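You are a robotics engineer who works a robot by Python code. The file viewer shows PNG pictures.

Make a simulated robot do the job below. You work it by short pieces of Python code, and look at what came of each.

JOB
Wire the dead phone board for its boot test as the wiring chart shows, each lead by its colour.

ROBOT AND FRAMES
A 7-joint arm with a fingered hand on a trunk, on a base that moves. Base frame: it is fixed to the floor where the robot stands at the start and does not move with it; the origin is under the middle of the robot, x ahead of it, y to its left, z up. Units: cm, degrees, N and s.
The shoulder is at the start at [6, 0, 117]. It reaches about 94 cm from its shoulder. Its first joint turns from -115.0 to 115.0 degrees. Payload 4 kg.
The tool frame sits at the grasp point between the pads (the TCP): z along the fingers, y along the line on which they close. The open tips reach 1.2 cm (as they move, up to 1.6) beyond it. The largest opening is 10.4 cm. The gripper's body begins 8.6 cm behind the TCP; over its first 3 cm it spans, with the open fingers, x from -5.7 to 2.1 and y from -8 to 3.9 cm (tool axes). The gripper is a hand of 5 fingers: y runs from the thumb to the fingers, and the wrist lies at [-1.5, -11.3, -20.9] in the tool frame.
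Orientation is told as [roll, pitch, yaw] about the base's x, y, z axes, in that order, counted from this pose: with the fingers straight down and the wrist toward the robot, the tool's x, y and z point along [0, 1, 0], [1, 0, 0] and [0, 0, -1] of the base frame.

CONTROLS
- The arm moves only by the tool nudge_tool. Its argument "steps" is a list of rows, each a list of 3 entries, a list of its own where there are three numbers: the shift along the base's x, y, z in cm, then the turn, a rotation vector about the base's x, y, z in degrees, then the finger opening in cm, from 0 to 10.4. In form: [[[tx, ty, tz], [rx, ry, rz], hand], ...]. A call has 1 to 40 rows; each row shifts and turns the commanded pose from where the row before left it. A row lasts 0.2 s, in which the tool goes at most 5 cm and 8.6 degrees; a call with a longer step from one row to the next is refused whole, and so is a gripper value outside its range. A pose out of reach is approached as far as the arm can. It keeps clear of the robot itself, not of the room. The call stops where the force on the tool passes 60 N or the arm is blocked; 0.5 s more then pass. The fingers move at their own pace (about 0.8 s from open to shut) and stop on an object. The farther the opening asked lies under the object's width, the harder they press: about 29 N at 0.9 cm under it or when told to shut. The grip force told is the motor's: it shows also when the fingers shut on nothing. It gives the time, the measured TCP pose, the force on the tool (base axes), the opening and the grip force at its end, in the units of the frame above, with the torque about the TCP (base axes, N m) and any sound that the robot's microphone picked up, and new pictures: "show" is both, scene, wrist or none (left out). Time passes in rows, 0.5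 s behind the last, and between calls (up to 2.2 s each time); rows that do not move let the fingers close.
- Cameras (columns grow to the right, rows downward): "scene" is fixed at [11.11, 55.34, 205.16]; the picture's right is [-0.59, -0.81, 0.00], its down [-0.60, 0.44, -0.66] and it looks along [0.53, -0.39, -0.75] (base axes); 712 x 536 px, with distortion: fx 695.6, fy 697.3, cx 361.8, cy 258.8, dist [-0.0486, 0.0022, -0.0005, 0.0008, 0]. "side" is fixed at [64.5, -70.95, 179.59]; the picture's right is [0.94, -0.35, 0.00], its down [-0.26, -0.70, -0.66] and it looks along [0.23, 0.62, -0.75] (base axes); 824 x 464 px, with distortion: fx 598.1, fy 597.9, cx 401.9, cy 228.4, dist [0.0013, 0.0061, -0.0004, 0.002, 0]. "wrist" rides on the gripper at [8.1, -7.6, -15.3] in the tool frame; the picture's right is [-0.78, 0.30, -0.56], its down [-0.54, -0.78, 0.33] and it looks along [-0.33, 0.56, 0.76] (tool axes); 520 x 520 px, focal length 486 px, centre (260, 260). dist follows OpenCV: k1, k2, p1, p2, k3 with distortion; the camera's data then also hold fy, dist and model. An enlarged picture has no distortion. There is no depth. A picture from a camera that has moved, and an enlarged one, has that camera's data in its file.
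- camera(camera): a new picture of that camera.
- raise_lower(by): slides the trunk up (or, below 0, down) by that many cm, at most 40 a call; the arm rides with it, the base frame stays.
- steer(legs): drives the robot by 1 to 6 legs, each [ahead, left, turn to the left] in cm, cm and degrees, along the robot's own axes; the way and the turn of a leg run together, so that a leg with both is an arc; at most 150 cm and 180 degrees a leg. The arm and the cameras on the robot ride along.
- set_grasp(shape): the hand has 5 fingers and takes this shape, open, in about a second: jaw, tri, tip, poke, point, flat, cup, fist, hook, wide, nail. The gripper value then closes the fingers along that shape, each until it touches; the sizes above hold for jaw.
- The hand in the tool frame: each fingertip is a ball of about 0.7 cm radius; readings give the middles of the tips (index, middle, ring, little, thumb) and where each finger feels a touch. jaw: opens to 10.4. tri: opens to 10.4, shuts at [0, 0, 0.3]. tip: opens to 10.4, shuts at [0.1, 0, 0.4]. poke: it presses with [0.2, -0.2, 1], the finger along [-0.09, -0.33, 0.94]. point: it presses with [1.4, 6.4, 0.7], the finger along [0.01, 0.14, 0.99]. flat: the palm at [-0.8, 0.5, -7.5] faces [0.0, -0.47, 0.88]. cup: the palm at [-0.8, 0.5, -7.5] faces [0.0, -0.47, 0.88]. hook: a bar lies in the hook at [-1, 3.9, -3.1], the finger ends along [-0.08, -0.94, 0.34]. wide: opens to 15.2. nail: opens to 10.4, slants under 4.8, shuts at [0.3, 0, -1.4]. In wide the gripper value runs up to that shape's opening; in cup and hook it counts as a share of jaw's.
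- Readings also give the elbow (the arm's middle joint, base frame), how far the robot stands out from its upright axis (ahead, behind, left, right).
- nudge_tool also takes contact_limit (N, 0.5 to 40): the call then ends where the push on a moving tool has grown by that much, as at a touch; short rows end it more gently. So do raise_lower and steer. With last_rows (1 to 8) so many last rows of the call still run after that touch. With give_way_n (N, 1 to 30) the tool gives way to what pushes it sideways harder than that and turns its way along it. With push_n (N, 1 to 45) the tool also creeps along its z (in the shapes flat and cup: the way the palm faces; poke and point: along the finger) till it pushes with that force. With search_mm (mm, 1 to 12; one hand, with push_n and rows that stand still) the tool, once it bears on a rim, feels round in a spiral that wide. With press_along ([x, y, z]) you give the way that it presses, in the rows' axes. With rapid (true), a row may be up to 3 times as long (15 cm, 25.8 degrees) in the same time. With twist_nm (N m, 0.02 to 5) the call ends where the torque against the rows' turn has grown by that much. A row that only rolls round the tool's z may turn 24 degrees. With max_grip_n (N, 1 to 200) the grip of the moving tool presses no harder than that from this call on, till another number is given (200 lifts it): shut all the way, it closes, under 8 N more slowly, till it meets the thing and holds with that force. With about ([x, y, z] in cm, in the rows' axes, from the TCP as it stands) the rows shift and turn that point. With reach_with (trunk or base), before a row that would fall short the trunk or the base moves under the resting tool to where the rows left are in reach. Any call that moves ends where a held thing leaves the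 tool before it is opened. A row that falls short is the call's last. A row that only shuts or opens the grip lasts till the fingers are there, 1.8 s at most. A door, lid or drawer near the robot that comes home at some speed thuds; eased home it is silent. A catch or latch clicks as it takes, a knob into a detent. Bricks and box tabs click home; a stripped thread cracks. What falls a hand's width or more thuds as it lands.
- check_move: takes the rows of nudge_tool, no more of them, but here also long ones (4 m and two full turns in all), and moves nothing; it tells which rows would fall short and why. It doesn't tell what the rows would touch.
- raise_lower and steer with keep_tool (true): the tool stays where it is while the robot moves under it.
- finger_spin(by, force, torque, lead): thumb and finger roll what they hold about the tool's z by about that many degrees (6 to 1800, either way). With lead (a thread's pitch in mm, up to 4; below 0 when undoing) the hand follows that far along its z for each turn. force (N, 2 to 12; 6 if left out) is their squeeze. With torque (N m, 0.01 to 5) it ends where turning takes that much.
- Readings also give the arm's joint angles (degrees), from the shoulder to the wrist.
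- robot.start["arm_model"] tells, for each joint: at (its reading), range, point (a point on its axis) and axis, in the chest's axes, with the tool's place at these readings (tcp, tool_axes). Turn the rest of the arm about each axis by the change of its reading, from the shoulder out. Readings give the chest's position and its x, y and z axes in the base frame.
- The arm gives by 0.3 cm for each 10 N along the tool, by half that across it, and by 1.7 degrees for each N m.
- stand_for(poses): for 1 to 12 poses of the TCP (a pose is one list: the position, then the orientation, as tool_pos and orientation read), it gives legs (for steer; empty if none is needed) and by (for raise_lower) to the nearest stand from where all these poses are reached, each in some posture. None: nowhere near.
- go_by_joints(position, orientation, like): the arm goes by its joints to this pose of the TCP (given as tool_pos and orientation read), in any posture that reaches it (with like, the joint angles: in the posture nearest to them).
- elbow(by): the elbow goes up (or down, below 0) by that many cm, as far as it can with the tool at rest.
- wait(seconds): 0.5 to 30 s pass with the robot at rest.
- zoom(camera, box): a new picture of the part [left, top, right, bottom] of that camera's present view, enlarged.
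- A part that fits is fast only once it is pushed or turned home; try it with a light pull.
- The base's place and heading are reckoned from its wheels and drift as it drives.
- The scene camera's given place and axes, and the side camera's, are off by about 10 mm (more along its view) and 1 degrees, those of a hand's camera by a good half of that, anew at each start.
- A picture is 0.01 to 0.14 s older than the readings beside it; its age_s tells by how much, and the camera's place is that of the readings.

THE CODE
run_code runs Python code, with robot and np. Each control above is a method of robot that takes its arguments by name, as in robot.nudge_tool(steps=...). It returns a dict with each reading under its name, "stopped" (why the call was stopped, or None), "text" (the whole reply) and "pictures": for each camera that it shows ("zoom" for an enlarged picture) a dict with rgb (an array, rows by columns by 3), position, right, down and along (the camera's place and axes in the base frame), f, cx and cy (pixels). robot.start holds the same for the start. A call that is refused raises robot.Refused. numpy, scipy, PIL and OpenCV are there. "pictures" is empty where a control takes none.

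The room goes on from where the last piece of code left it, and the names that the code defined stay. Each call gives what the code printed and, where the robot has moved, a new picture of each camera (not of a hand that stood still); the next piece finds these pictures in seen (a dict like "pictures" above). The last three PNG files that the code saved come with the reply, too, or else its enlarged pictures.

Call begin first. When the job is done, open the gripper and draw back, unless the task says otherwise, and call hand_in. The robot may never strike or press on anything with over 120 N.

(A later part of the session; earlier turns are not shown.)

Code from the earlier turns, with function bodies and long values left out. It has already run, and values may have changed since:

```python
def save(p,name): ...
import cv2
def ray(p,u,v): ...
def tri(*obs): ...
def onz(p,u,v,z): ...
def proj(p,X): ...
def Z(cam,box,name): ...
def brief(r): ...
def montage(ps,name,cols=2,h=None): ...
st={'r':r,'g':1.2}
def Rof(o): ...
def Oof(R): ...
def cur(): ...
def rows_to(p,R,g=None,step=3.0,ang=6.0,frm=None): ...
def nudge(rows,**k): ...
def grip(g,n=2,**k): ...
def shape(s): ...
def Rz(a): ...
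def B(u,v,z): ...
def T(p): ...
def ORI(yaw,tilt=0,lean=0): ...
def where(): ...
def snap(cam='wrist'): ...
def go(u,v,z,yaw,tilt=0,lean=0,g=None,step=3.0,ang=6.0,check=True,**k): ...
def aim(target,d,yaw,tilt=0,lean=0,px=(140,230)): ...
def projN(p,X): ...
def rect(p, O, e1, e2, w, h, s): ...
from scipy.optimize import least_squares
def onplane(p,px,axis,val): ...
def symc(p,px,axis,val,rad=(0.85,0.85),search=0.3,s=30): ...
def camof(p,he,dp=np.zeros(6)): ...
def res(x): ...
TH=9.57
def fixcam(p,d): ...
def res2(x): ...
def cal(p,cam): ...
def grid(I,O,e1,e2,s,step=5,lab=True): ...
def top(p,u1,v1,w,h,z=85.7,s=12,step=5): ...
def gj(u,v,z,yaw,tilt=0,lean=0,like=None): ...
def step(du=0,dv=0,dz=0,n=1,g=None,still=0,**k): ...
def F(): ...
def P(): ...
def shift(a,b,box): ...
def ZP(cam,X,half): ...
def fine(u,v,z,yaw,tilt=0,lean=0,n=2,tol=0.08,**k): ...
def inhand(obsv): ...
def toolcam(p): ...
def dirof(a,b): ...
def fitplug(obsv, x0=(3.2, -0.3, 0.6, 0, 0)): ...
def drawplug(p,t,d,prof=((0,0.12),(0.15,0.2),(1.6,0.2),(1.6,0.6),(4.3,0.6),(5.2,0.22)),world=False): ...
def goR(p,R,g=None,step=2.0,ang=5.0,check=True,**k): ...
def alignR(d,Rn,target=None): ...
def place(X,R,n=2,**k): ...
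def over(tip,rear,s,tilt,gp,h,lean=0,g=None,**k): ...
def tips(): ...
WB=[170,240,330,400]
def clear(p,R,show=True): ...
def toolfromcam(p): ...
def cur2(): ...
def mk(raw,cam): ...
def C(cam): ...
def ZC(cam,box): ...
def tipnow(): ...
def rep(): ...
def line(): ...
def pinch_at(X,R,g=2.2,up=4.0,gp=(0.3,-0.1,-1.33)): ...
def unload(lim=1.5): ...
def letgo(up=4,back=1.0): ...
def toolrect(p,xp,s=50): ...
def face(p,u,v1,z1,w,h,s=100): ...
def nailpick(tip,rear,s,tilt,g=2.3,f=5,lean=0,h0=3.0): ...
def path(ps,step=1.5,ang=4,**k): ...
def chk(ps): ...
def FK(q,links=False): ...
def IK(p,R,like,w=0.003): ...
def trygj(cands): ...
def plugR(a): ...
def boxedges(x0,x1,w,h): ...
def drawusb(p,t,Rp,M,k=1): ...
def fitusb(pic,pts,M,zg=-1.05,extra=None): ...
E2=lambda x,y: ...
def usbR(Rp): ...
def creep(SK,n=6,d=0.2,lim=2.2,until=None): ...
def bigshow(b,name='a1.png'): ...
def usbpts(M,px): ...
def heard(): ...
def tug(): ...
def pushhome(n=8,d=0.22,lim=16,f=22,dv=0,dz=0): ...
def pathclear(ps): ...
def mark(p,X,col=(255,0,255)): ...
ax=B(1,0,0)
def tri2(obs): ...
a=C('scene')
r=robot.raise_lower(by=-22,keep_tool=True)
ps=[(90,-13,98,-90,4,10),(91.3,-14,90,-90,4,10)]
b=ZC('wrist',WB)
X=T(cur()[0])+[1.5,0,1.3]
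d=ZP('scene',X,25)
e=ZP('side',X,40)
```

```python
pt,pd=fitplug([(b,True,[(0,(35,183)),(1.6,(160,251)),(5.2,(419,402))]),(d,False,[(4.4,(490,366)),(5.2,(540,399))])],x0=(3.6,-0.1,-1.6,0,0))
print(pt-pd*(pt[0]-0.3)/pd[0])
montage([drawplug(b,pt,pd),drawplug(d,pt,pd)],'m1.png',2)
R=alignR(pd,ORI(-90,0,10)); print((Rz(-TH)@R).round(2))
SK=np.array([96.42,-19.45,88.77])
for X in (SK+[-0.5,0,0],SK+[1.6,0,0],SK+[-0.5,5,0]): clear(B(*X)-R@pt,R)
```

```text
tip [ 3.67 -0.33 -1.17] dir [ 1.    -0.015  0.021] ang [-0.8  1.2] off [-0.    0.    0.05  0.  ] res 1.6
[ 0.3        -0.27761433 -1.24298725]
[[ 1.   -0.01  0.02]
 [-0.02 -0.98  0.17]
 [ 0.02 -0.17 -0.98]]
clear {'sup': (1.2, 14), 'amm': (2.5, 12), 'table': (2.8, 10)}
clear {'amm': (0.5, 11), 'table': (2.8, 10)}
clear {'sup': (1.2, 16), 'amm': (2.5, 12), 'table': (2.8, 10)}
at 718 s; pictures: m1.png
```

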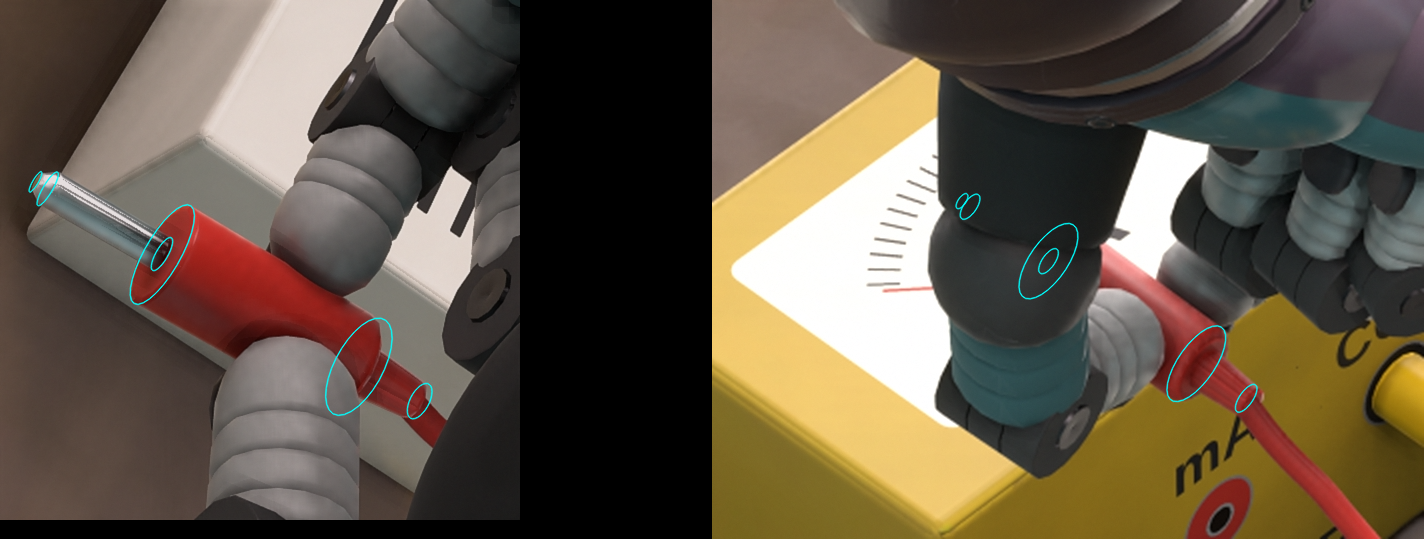

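```python
ps=[(91,-12.5,100,-55,2,10)]
if pathclear(ps)>0.8 and chk(ps): path(ps,step=1,ang=3)
b=ZC('wrist',WB); p,R=cur(); X=T(p+R@(pt-2*pd)); d=ZP('scene',X,25); e=ZP('side',X,35)
montage([drawplug(b,pt,pd),drawplug(d,pt,pd),drawplug(e,pt,pd)],'m1.png',2)
```

```text
(91, -12.5, 100, -55, 2, 10) 6.2
[(91, -12.5, 100, -55, 2, 10)] 6 every row is in reach
uvz [ 90.9  -12.64 100.02] yaw -54.5 tilt 2.0 yz -0.175 F [-0.4  0.2  0.5] gap 0.66 gf 6.9 stop None J [-4.9, 32.5, 21.3, 102.8, 129.0, -50.6, -67.1]
  gap 0.66 gf 6.9 tips [0.39, 0.87, -1.46] [-0.76, -0.32, -5.8] [0.28, -1.24, -1.5] touch [[0.21, 0.45, -1.05], None, None, None, [0.33, -0.69, -1.34]]
at 724 s; pictures: scene, wrist, side, m1.png
```

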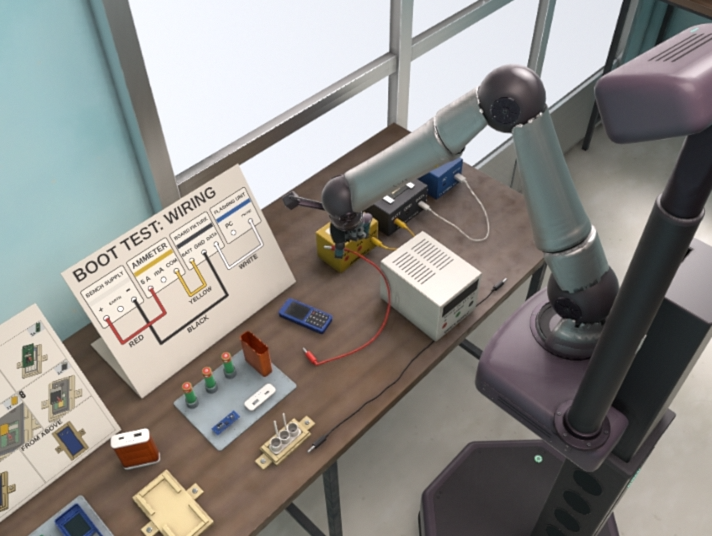

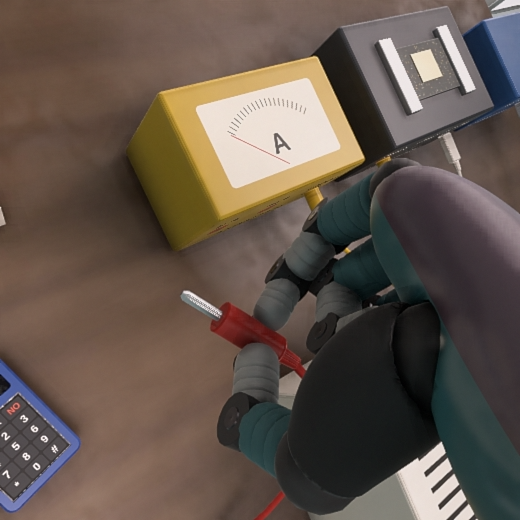

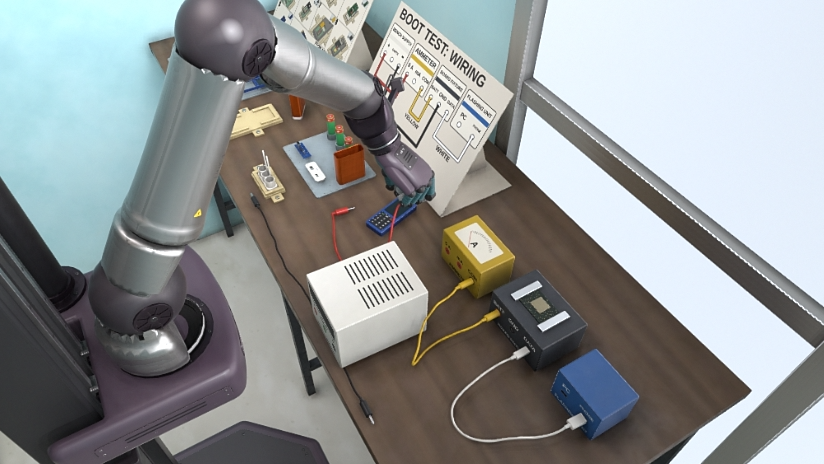

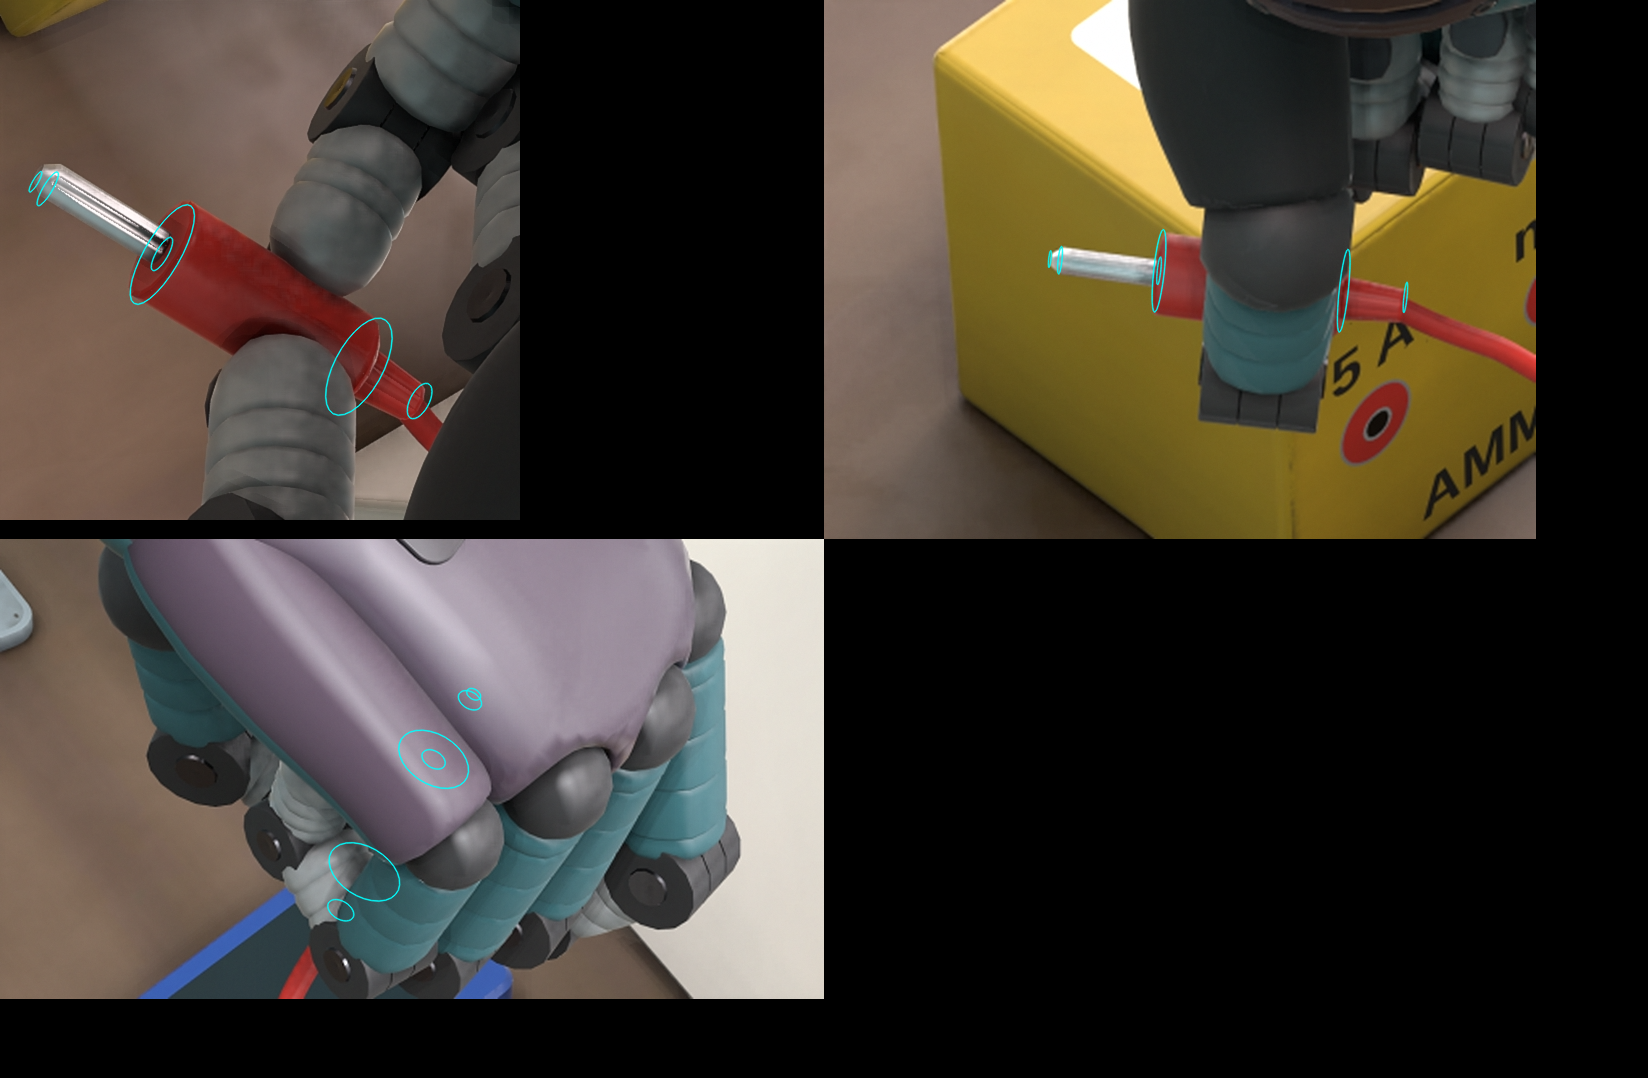

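```python
R=alignR(pd,ORI(-90,0,10))
for X in (SK+[-0.6,6,10],SK+[-0.6,6,1.0],SK+[-0.6,0,0]):
    print(clear(B(*X)-R@pt,R))
    r=goR(B(*X)-R@pt,R,step=1.0,ang=3,contact_limit=5)
    if r is None or r['stopped']: break
where(); print(tipnow())
b=ZC('wrist',WB); d=ZP('scene',SK+[-2,0,0],25)
I=drawplug(b,pt,pd); q=projN(b,B(*SK))[0]; cv2.drawMarker(I,(int(q[0]),int(q[1])),(255,0,255),cv2.MARKER_CROSS,15,1)
montage([I,drawplug(d,pt,pd)],'m1.png',2)
```

```text
clear {}
3.4
clear {'sup': (1.2, 16), 'amm': (2.7, 11)}
1.2
clear {'sup': (1.1, 14), 'amm': (2.6, 12), 'table': (2.8, 10)}
1.1
uvz [ 92.31 -19.69  87.46] yaw -91.3 tilt 0.9 yz -0.167 F [-0.2  0.4 -0.9] gap 0.66 gf 7.0 stop None J [-7.2, 51.9, 10.0, 93.3, 134.6, -52.5, -40.3]
(array([ 96.  , -19.56,  88.75]), array([ 1.   , -0.007, -0.002]))
at 738 s; pictures: scene, wrist, side, m1.png
```

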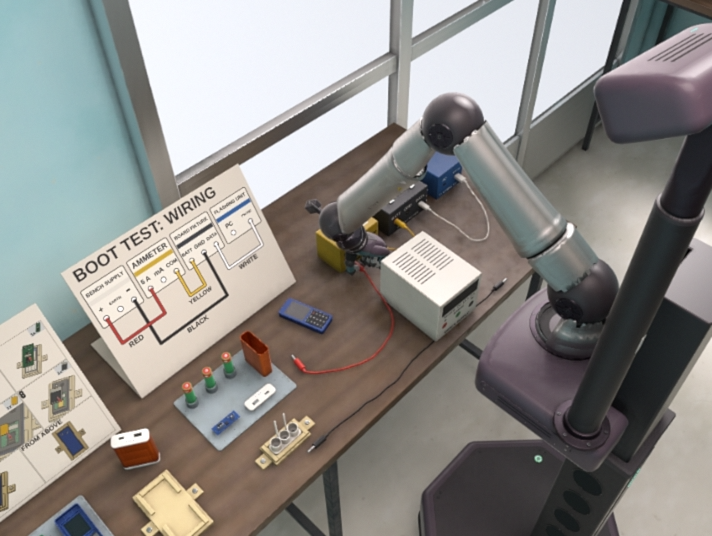

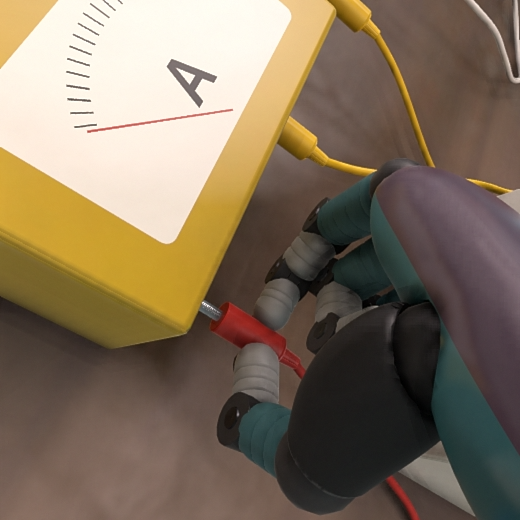

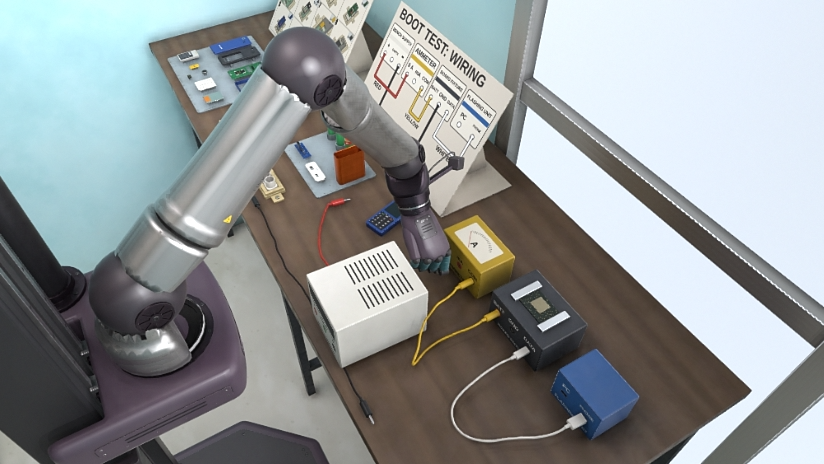

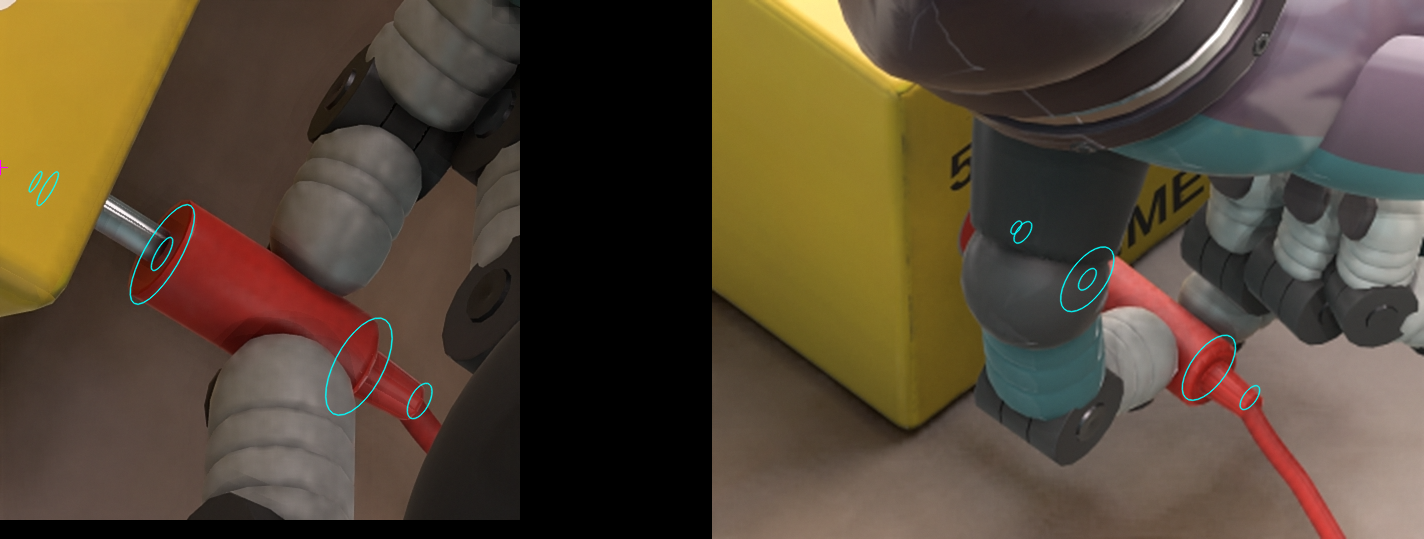

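```python
pt=pt+np.array([0,0.1,-0.02])
creep(SK,n=8,d=0.16,lim=2.5,until=97.2); tips(); line()
a=ZC('wrist',WB); d=ZP('scene',SK+[-2,0,0],25)
montage([drawplug(a,pt,pd),drawplug(d,pt,pd)],'m2.png',2)
```

```text
tip [ 96.18 -19.47  88.67] F [ 0.6  0.5 -0.2] gf 6.6 gap 0.66 []
tip [ 96.32 -19.46  88.7 ] F [ 0.2 -0.6 -0.2] gf 7.3 gap 0.66 []
tip [ 96.49 -19.44  88.77] F [-1.2  0.  -0.5] gf 7.4 gap 0.66 []
tip [ 96.65 -19.37  88.79] F [-0.3  0.2  0. ] gf 7.0 gap 0.66 []
tip [ 96.71 -19.47  88.82] F [-0.2  0.7  1.7] gf 6.7 gap 0.66 []
tip [ 96.86 -19.43  88.82] F [-2.4  0.2  0.5] gf 6.7 gap 0.66 []
tip [ 97.04 -19.33  88.82] F [-1.5  1.2 -0.3] gf 7.1 gap 0.66 []
tip [ 97.19 -19.46  88.83] F [-3.6 -0.4  0.1] gf 7.5 gap 0.65 []
  gap 0.65 gf 7.5 tips [0.39, 0.87, -1.46] [-0.76, -0.32, -5.8] [0.16, -1.19, -1.59] touch [[0.27, 0.39, -1.25], None, None, None, [0.25, -0.71, -1.29]]
F tool [-3.6  0.5 -0.2] line through (tool) [ 0.1  0.3 -1.5]
at 748 s; pictures: scene, wrist, side, m2.png
```

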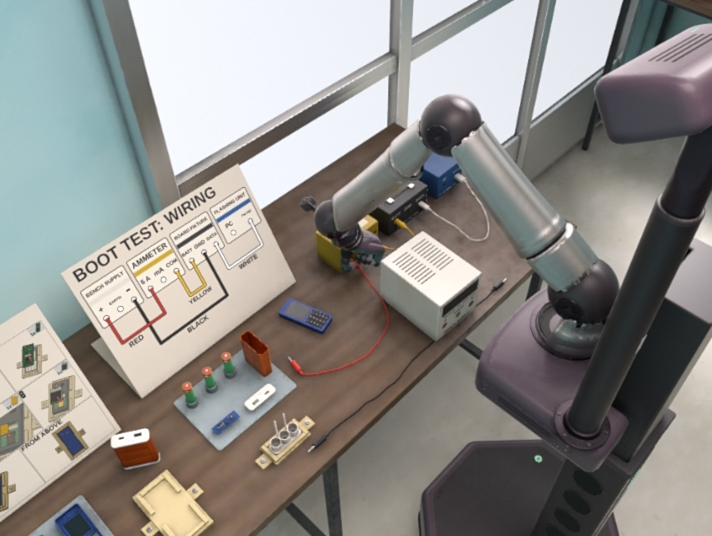

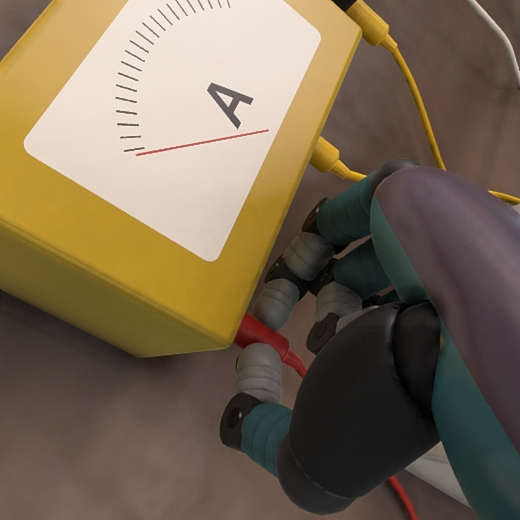

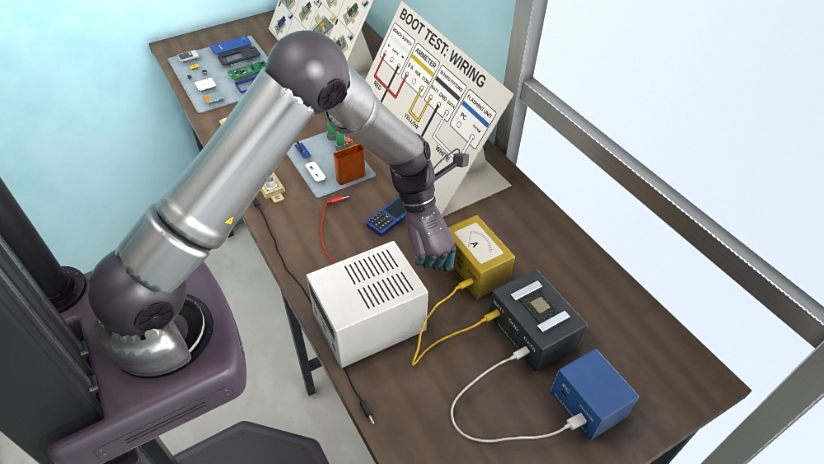

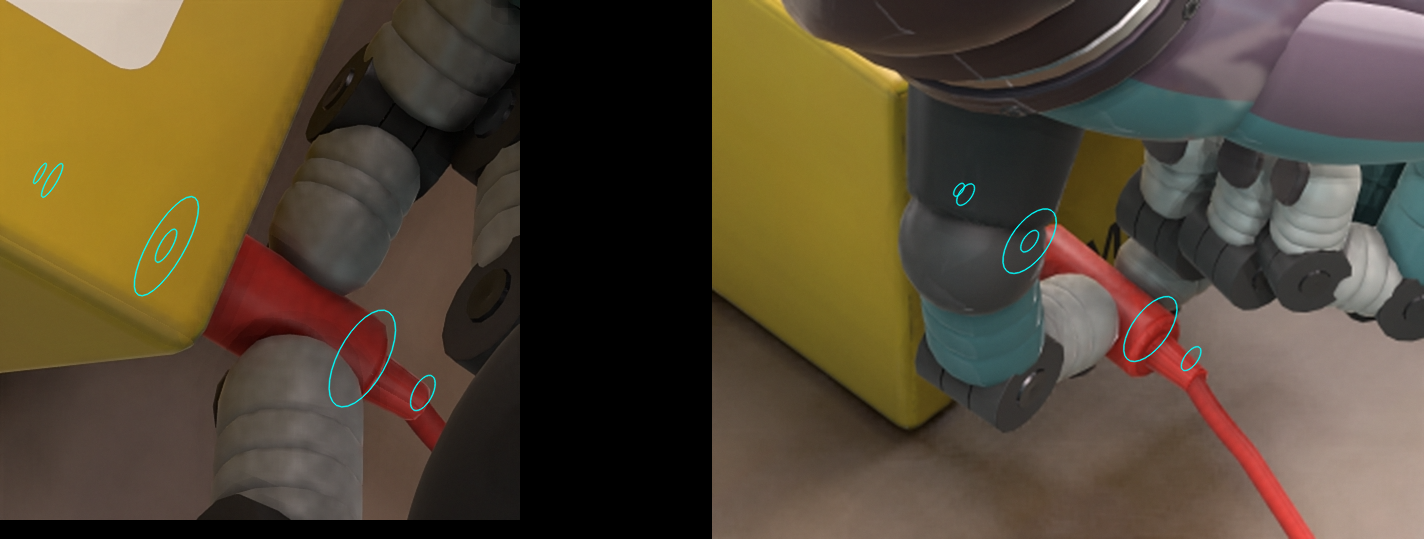

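```python
sn=pushhome(n=9,d=0.2,lim=19,f=24,dv=0.05)
print('snap',sn)
a=ZC('wrist',WB); d=ZP('scene',SK+[-2,0,0],25)
montage([drawplug(a,B(*(SK+[1.6,0,0])),ax,world=True),drawplug(d,B(*(SK+[1.6,0,0])),ax,world=True)],'m2.png',2)
```

```text
tip [ 97.39 -19.44  88.87] F [-3.9 -0.9  0.2] gf 24.0 gap 0.47 []
tip [ 97.58 -19.49  88.92] F [-5.3 -1.5  1.7] gf 23.6 gap 0.47 []
tip [ 97.66 -19.35  88.79] F [-9.4  0.9  1.9] gf 23.8 gap 0.46 []
tip [ 97.79 -19.48  88.8 ] F [-9.2 -0.1  2.8] gf 23.6 gap 0.46 []
tip [ 97.88 -19.46  88.82] F [-12.9  -0.5   3.2] gf 24.5 gap 0.47 []
tip [ 98.3  -19.44  88.81] F [-10.4  -0.3   3.9] gf 23.7 gap 0.47 []
tip [ 98.32 -19.47  88.76] F [-12.6  -1.4   3.2] gf 23.8 gap 0.47 []
tip [ 98.33 -19.46  88.78] F [-15.9   0.8   2.9] gf 24.1 gap 0.5 []
tip [ 98.51 -19.49  88.8 ] F [-17.2   0.9   3.6] gf 23.5 gap 0.44 []
  gap 0.44 gf 23.5 tips [0.33, 0.96, -1.25] [-0.76, -0.32, -5.8] [-0.03, -1.0, -1.6] touch [[0.18, 0.47, -1.09], None, None, None, [-0.06, -0.58, -1.21]]
F tool [-17.1  -1.   -3.8] line through (tool) [ 0.3  0.4 -1.3]
snap False
at 755 s; pictures: scene, wrist, side, m2.png
```

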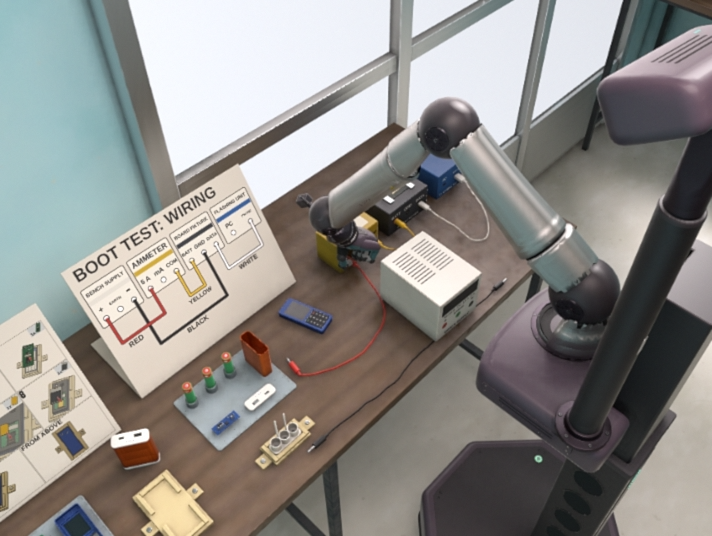

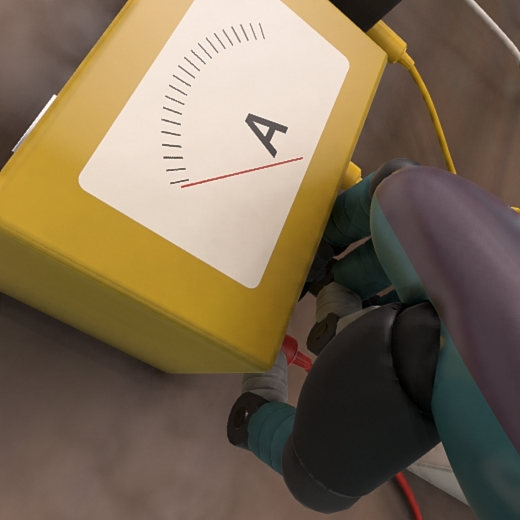

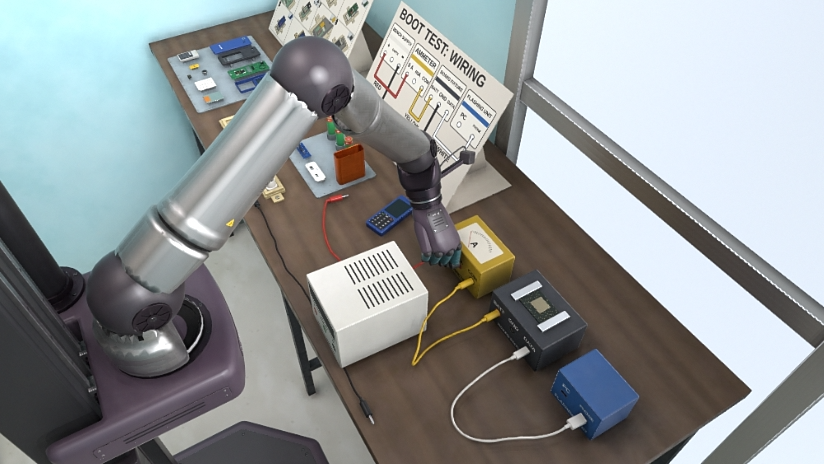

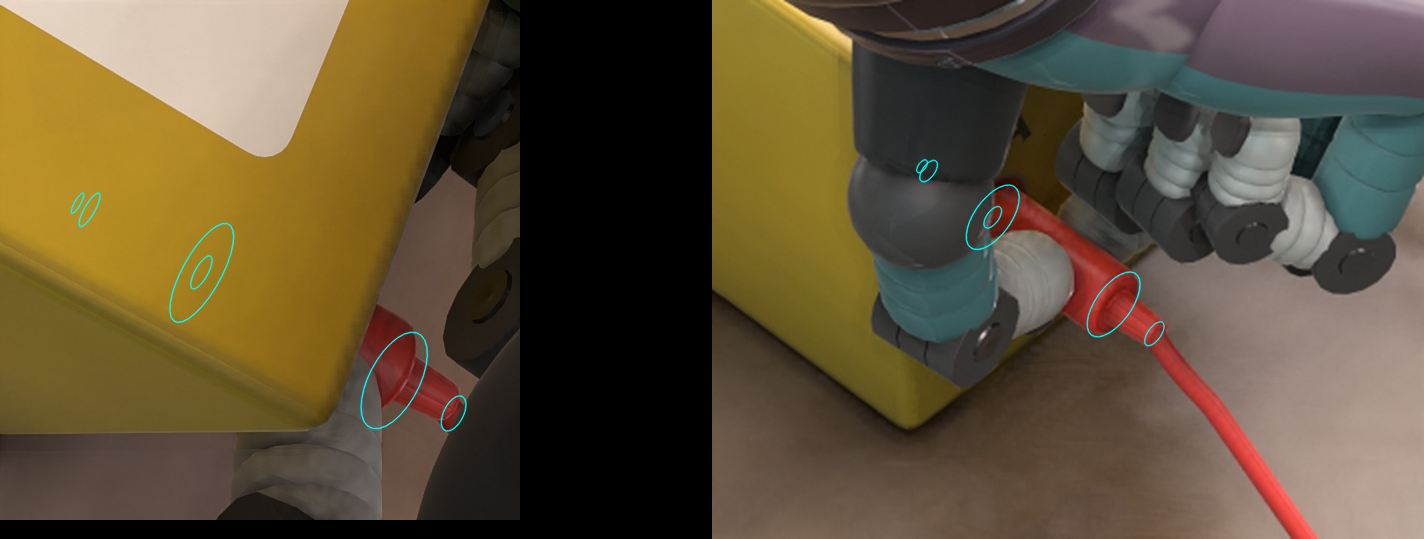

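```python
d0=d
tug()
step(du=-0.2,still=2); print(F(),heard(), st['r'].get('mean force'))
d1=ZP('scene',SK+[-2,0,0],25)
unload()
grip(2.0,max_grip_n=5); p,R=cur()
r=goR(p-R[:,2]*4+B(-0.7,0,0),R); where()
r=go(92.5,-19,103,-90,3,10); where()
d=ZP('scene',SK+[-2,0,0],25); e=ZP('side',SK+[-2,-4,0],45)
montage([drawplug(d1,B(*(SK+[1.6,0,0])),ax,world=True),drawplug(d,B(*(SK+[1.6,0,0])),ax,world=True),e],'m2.png',2)
```

```text
pull [ 4.1 -0.9  1.4] [ 94.65 -19.34  87.58]
[ 5.2 -0.5  1. ] [] [5.36, 0.4, 1.58]
unloaded [-2.1 -0.6 -0.4]
uvz [ 93.75 -20.01  91.55] yaw -91.3 tilt 1.0 yz -0.167 F [-0.3  0.6 -0.1] gap 2.0 gf 0.0 stop None J [-4.5, 48.4, 12.8, 91.0, 135.8, -57.6, -44.7]
uvz [ 92.72 -19.19 103.02] yaw -89.4 tilt 2.9 yz -0.179 F [0.9 0.6 0.4] gap 2.0 gf 0.0 stop None J [-2.9, 33.6, 16.3, 93.7, 140.6, -65.7, -51.6]
at 766 s; pictures: scene, wrist, side, m2.png
```

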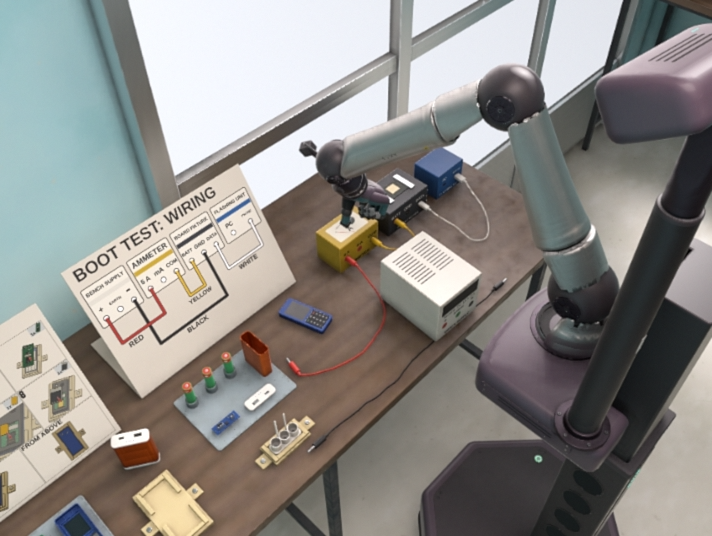

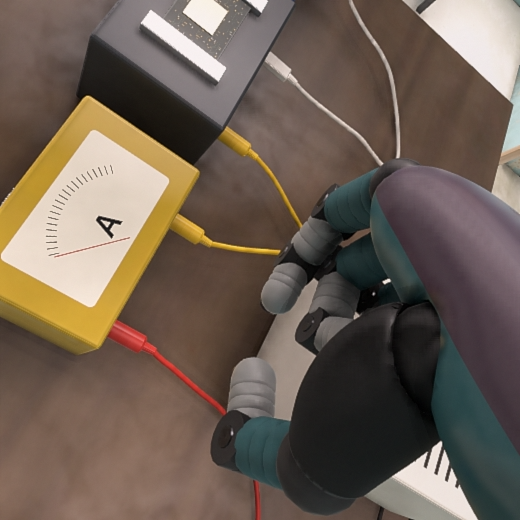

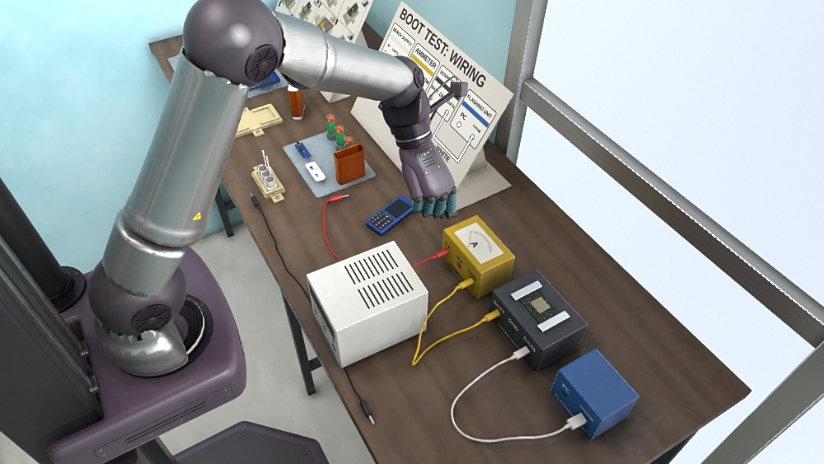

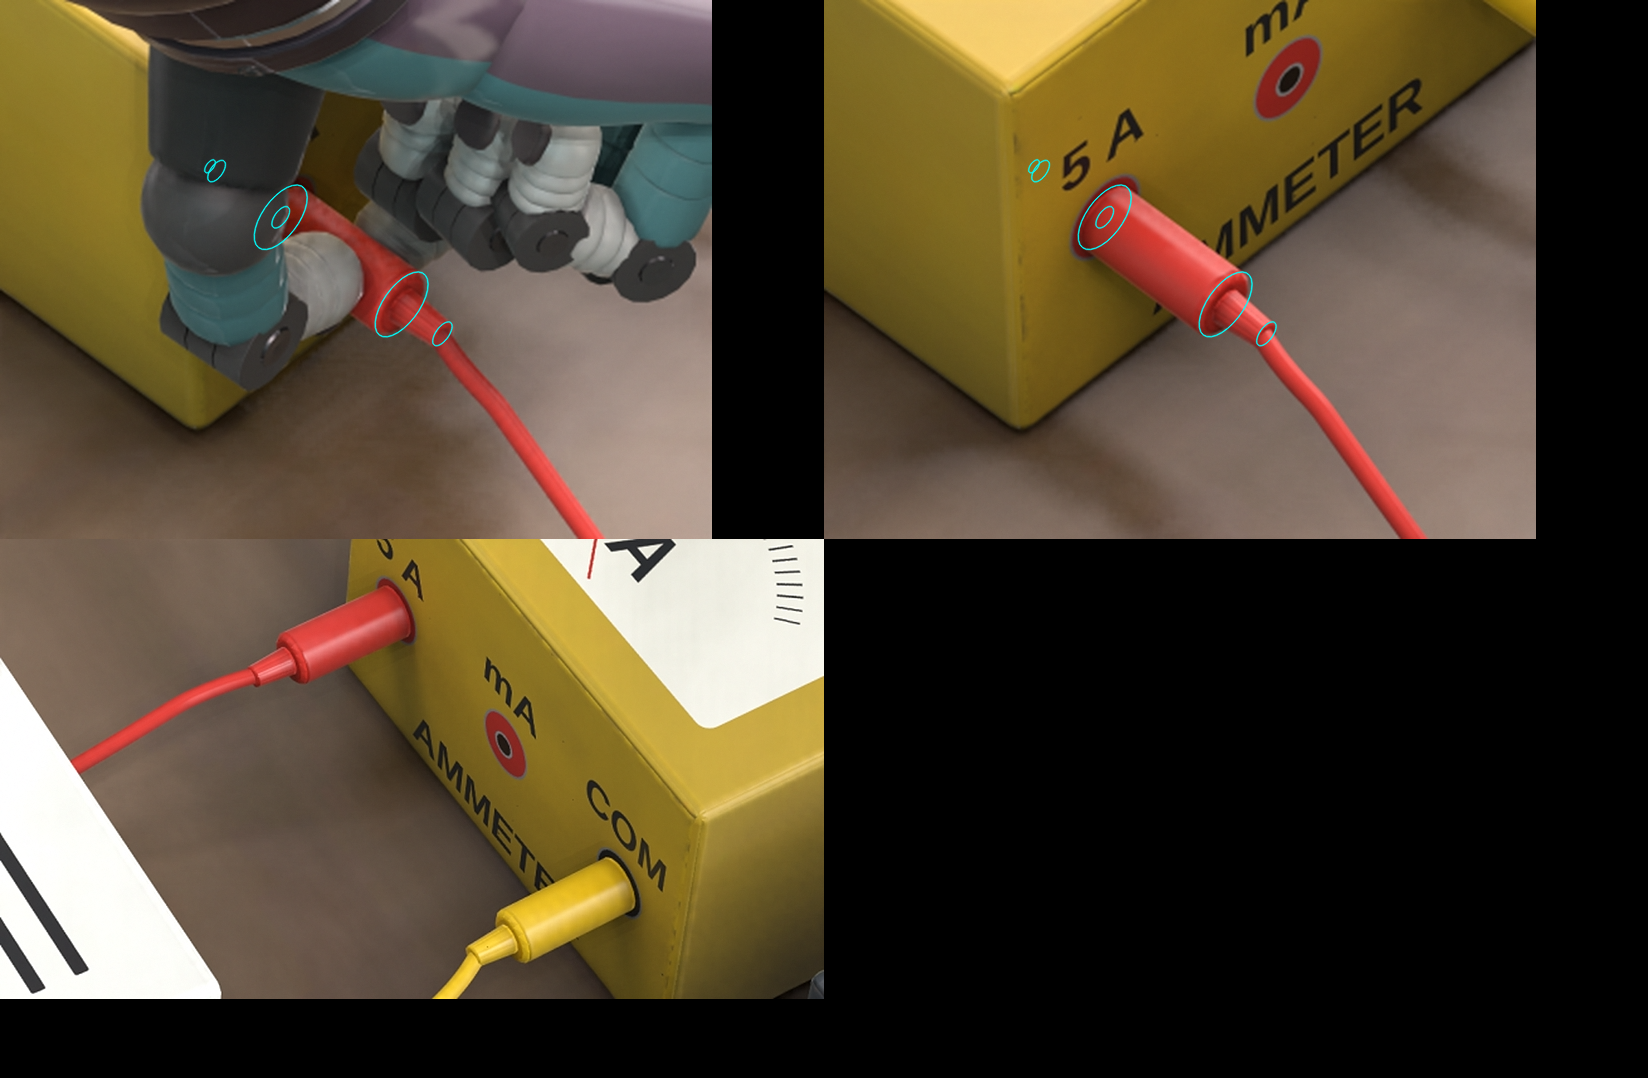

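```python
HEARD=[]
if not hasattr(robot,'_wrapped'):
    def wrap(nm):
        f=getattr(robot,nm)
        def g(*a,**k):
            r=f(*a,**k)
            for l in r.get('text','').split('\n'):
                if l.startswith('heard'): HEARD.append((nm,r.get('time_s'),l)); print('>>',nm,l)
            return r
        setattr(robot,nm,g)
    try:
        for nm in ('camera','zoom','wait','nudge_tool','raise_lower','set_grasp'): wrap(nm)
        robot._wrapped=True
    except Exception as ex: print('no wrap',ex)
r=go(97,-22,112,-90,3,10); where()
a=ZP('scene',(84,-22,87),110); e=ZP('side',(84,-26,87),130); w=C('wrist')
montage([top(a,100,12,58,36,z=85.3,s=16,step=5),top(e,100,12,58,36,z=85.3,s=16,step=5),top(w,100,12,58,36,z=85.3,s=16,step=5)],'m2.png',2)
```

```text
uvz [ 96.98 -21.83 112.03] yaw -89.3 tilt 3.3 yz -0.172 F [-0.1  0.   0.2] gap 2.0 gf 0.2 stop None J [-0.2, 31.3, 15.7, 80.1, 143.8, -76.7, -64.3]
at 767 s; pictures: scene, wrist, side, m2.png
```

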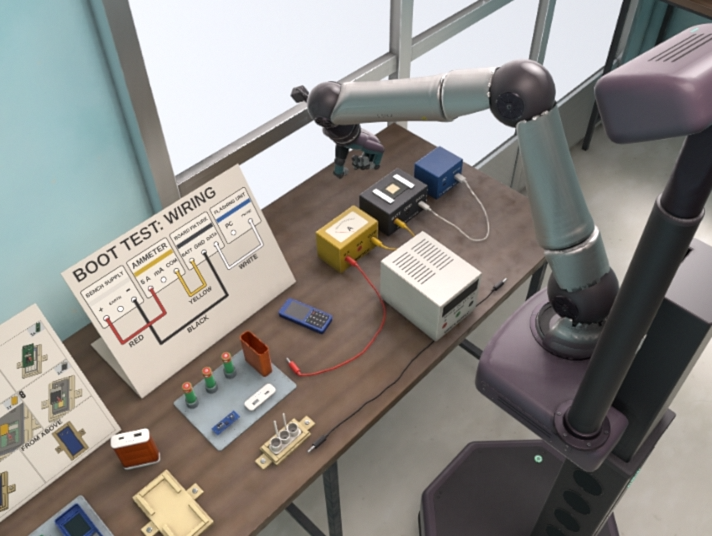

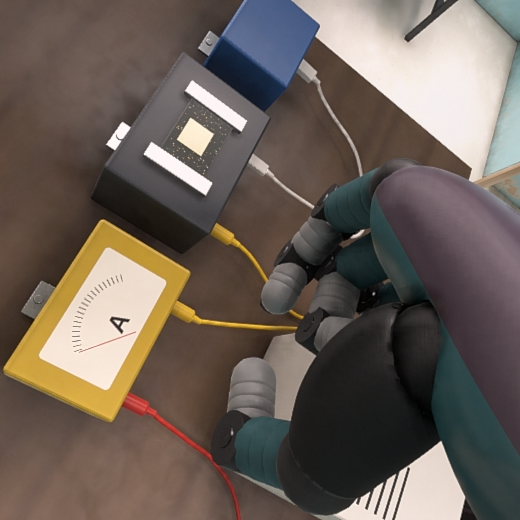

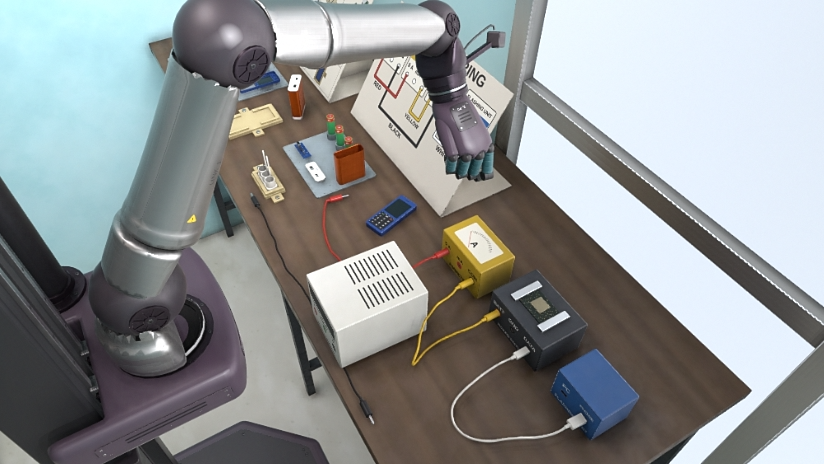

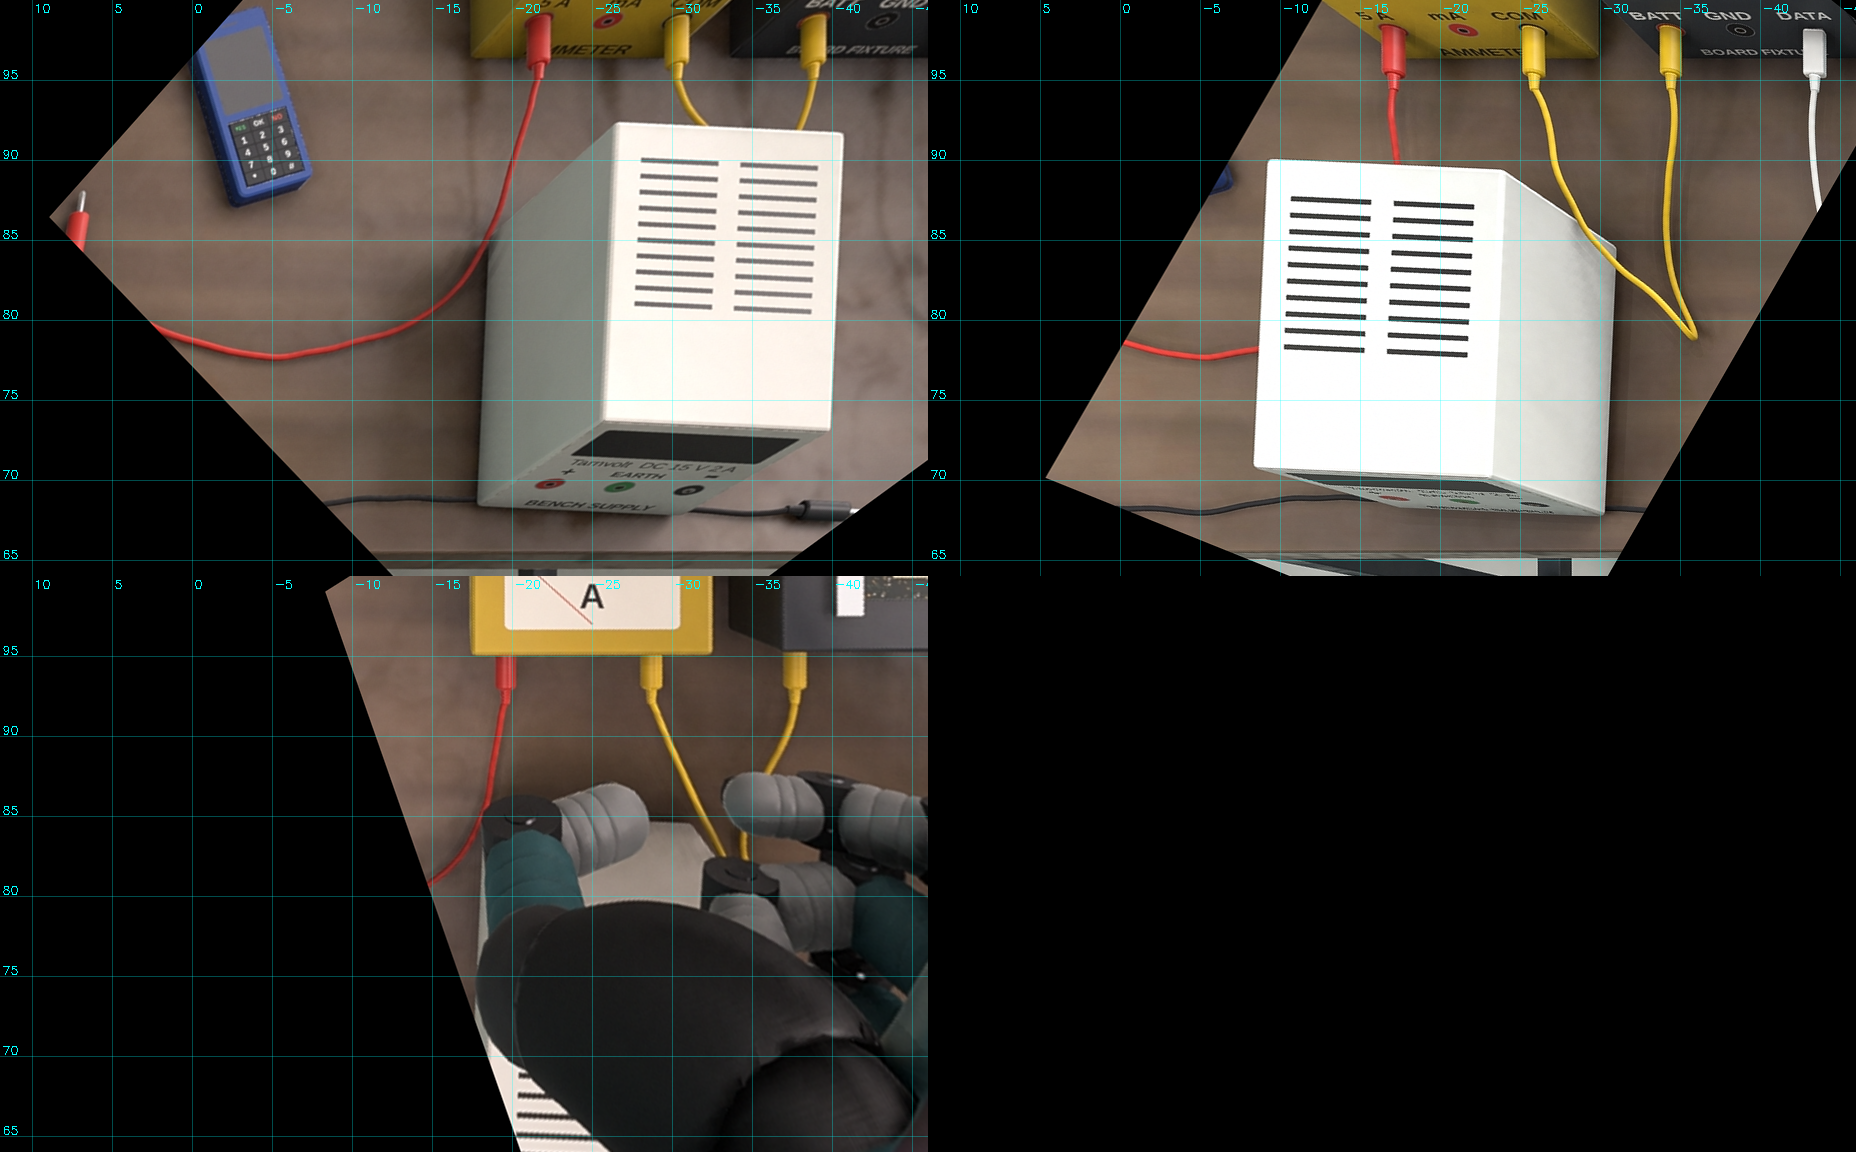

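```python
def pose(u,v,z,yaw,tilt=0,lean=0): return [float(a) for a in B(u,v,z)]+[float(a) for a in Oof(ORI(yaw,tilt,lean))]
for nm,ps in dict(push=[pose(65.5,-24.5,90.3,-92,15,0),pose(71,-24.5,90.3,-92,15,0),pose(65.5,-24.5,101,-92,15,0)],
   plus=[pose(67.5,-20.7,87.5,-90,5,10),pose(70.5,-20.7,87.5,-90,5,10)],minus=[pose(67.5,-29.2,87.5,-90,5,10),pose(70.5,-29.2,87.5,-90,5,10)],
   blackR=[pose(68,-39,84.2,-180,5,0)],blackL=[pose(69.3,15,84.2,0,5,0)],redR=[pose(84.5,7,84.2,-90,5,0)]).items():
    print(nm,robot.stand_for(poses=ps)['text'].split('\n')[:4])
for j in robot.start['arm_model']['joints'] if 'joints' in robot.start['arm_model'] else robot.start['arm_model']: print(j)
```

```text
push ['legs: [[-7.5, 0.0, 0.0]]', 'by: 0.0']
plus ['legs: []', 'by: 0.0']
minus ['legs: []', 'by: 10.0']
blackR ['legs: []', 'by: 0.0']
blackL ['legs: []', 'by: 0.0']
redR ['legs: []', 'by: -10.0']
at
range
point
axis
slides
tcp
tool_axes
at 767 s; pictures: scene, wrist, side
```

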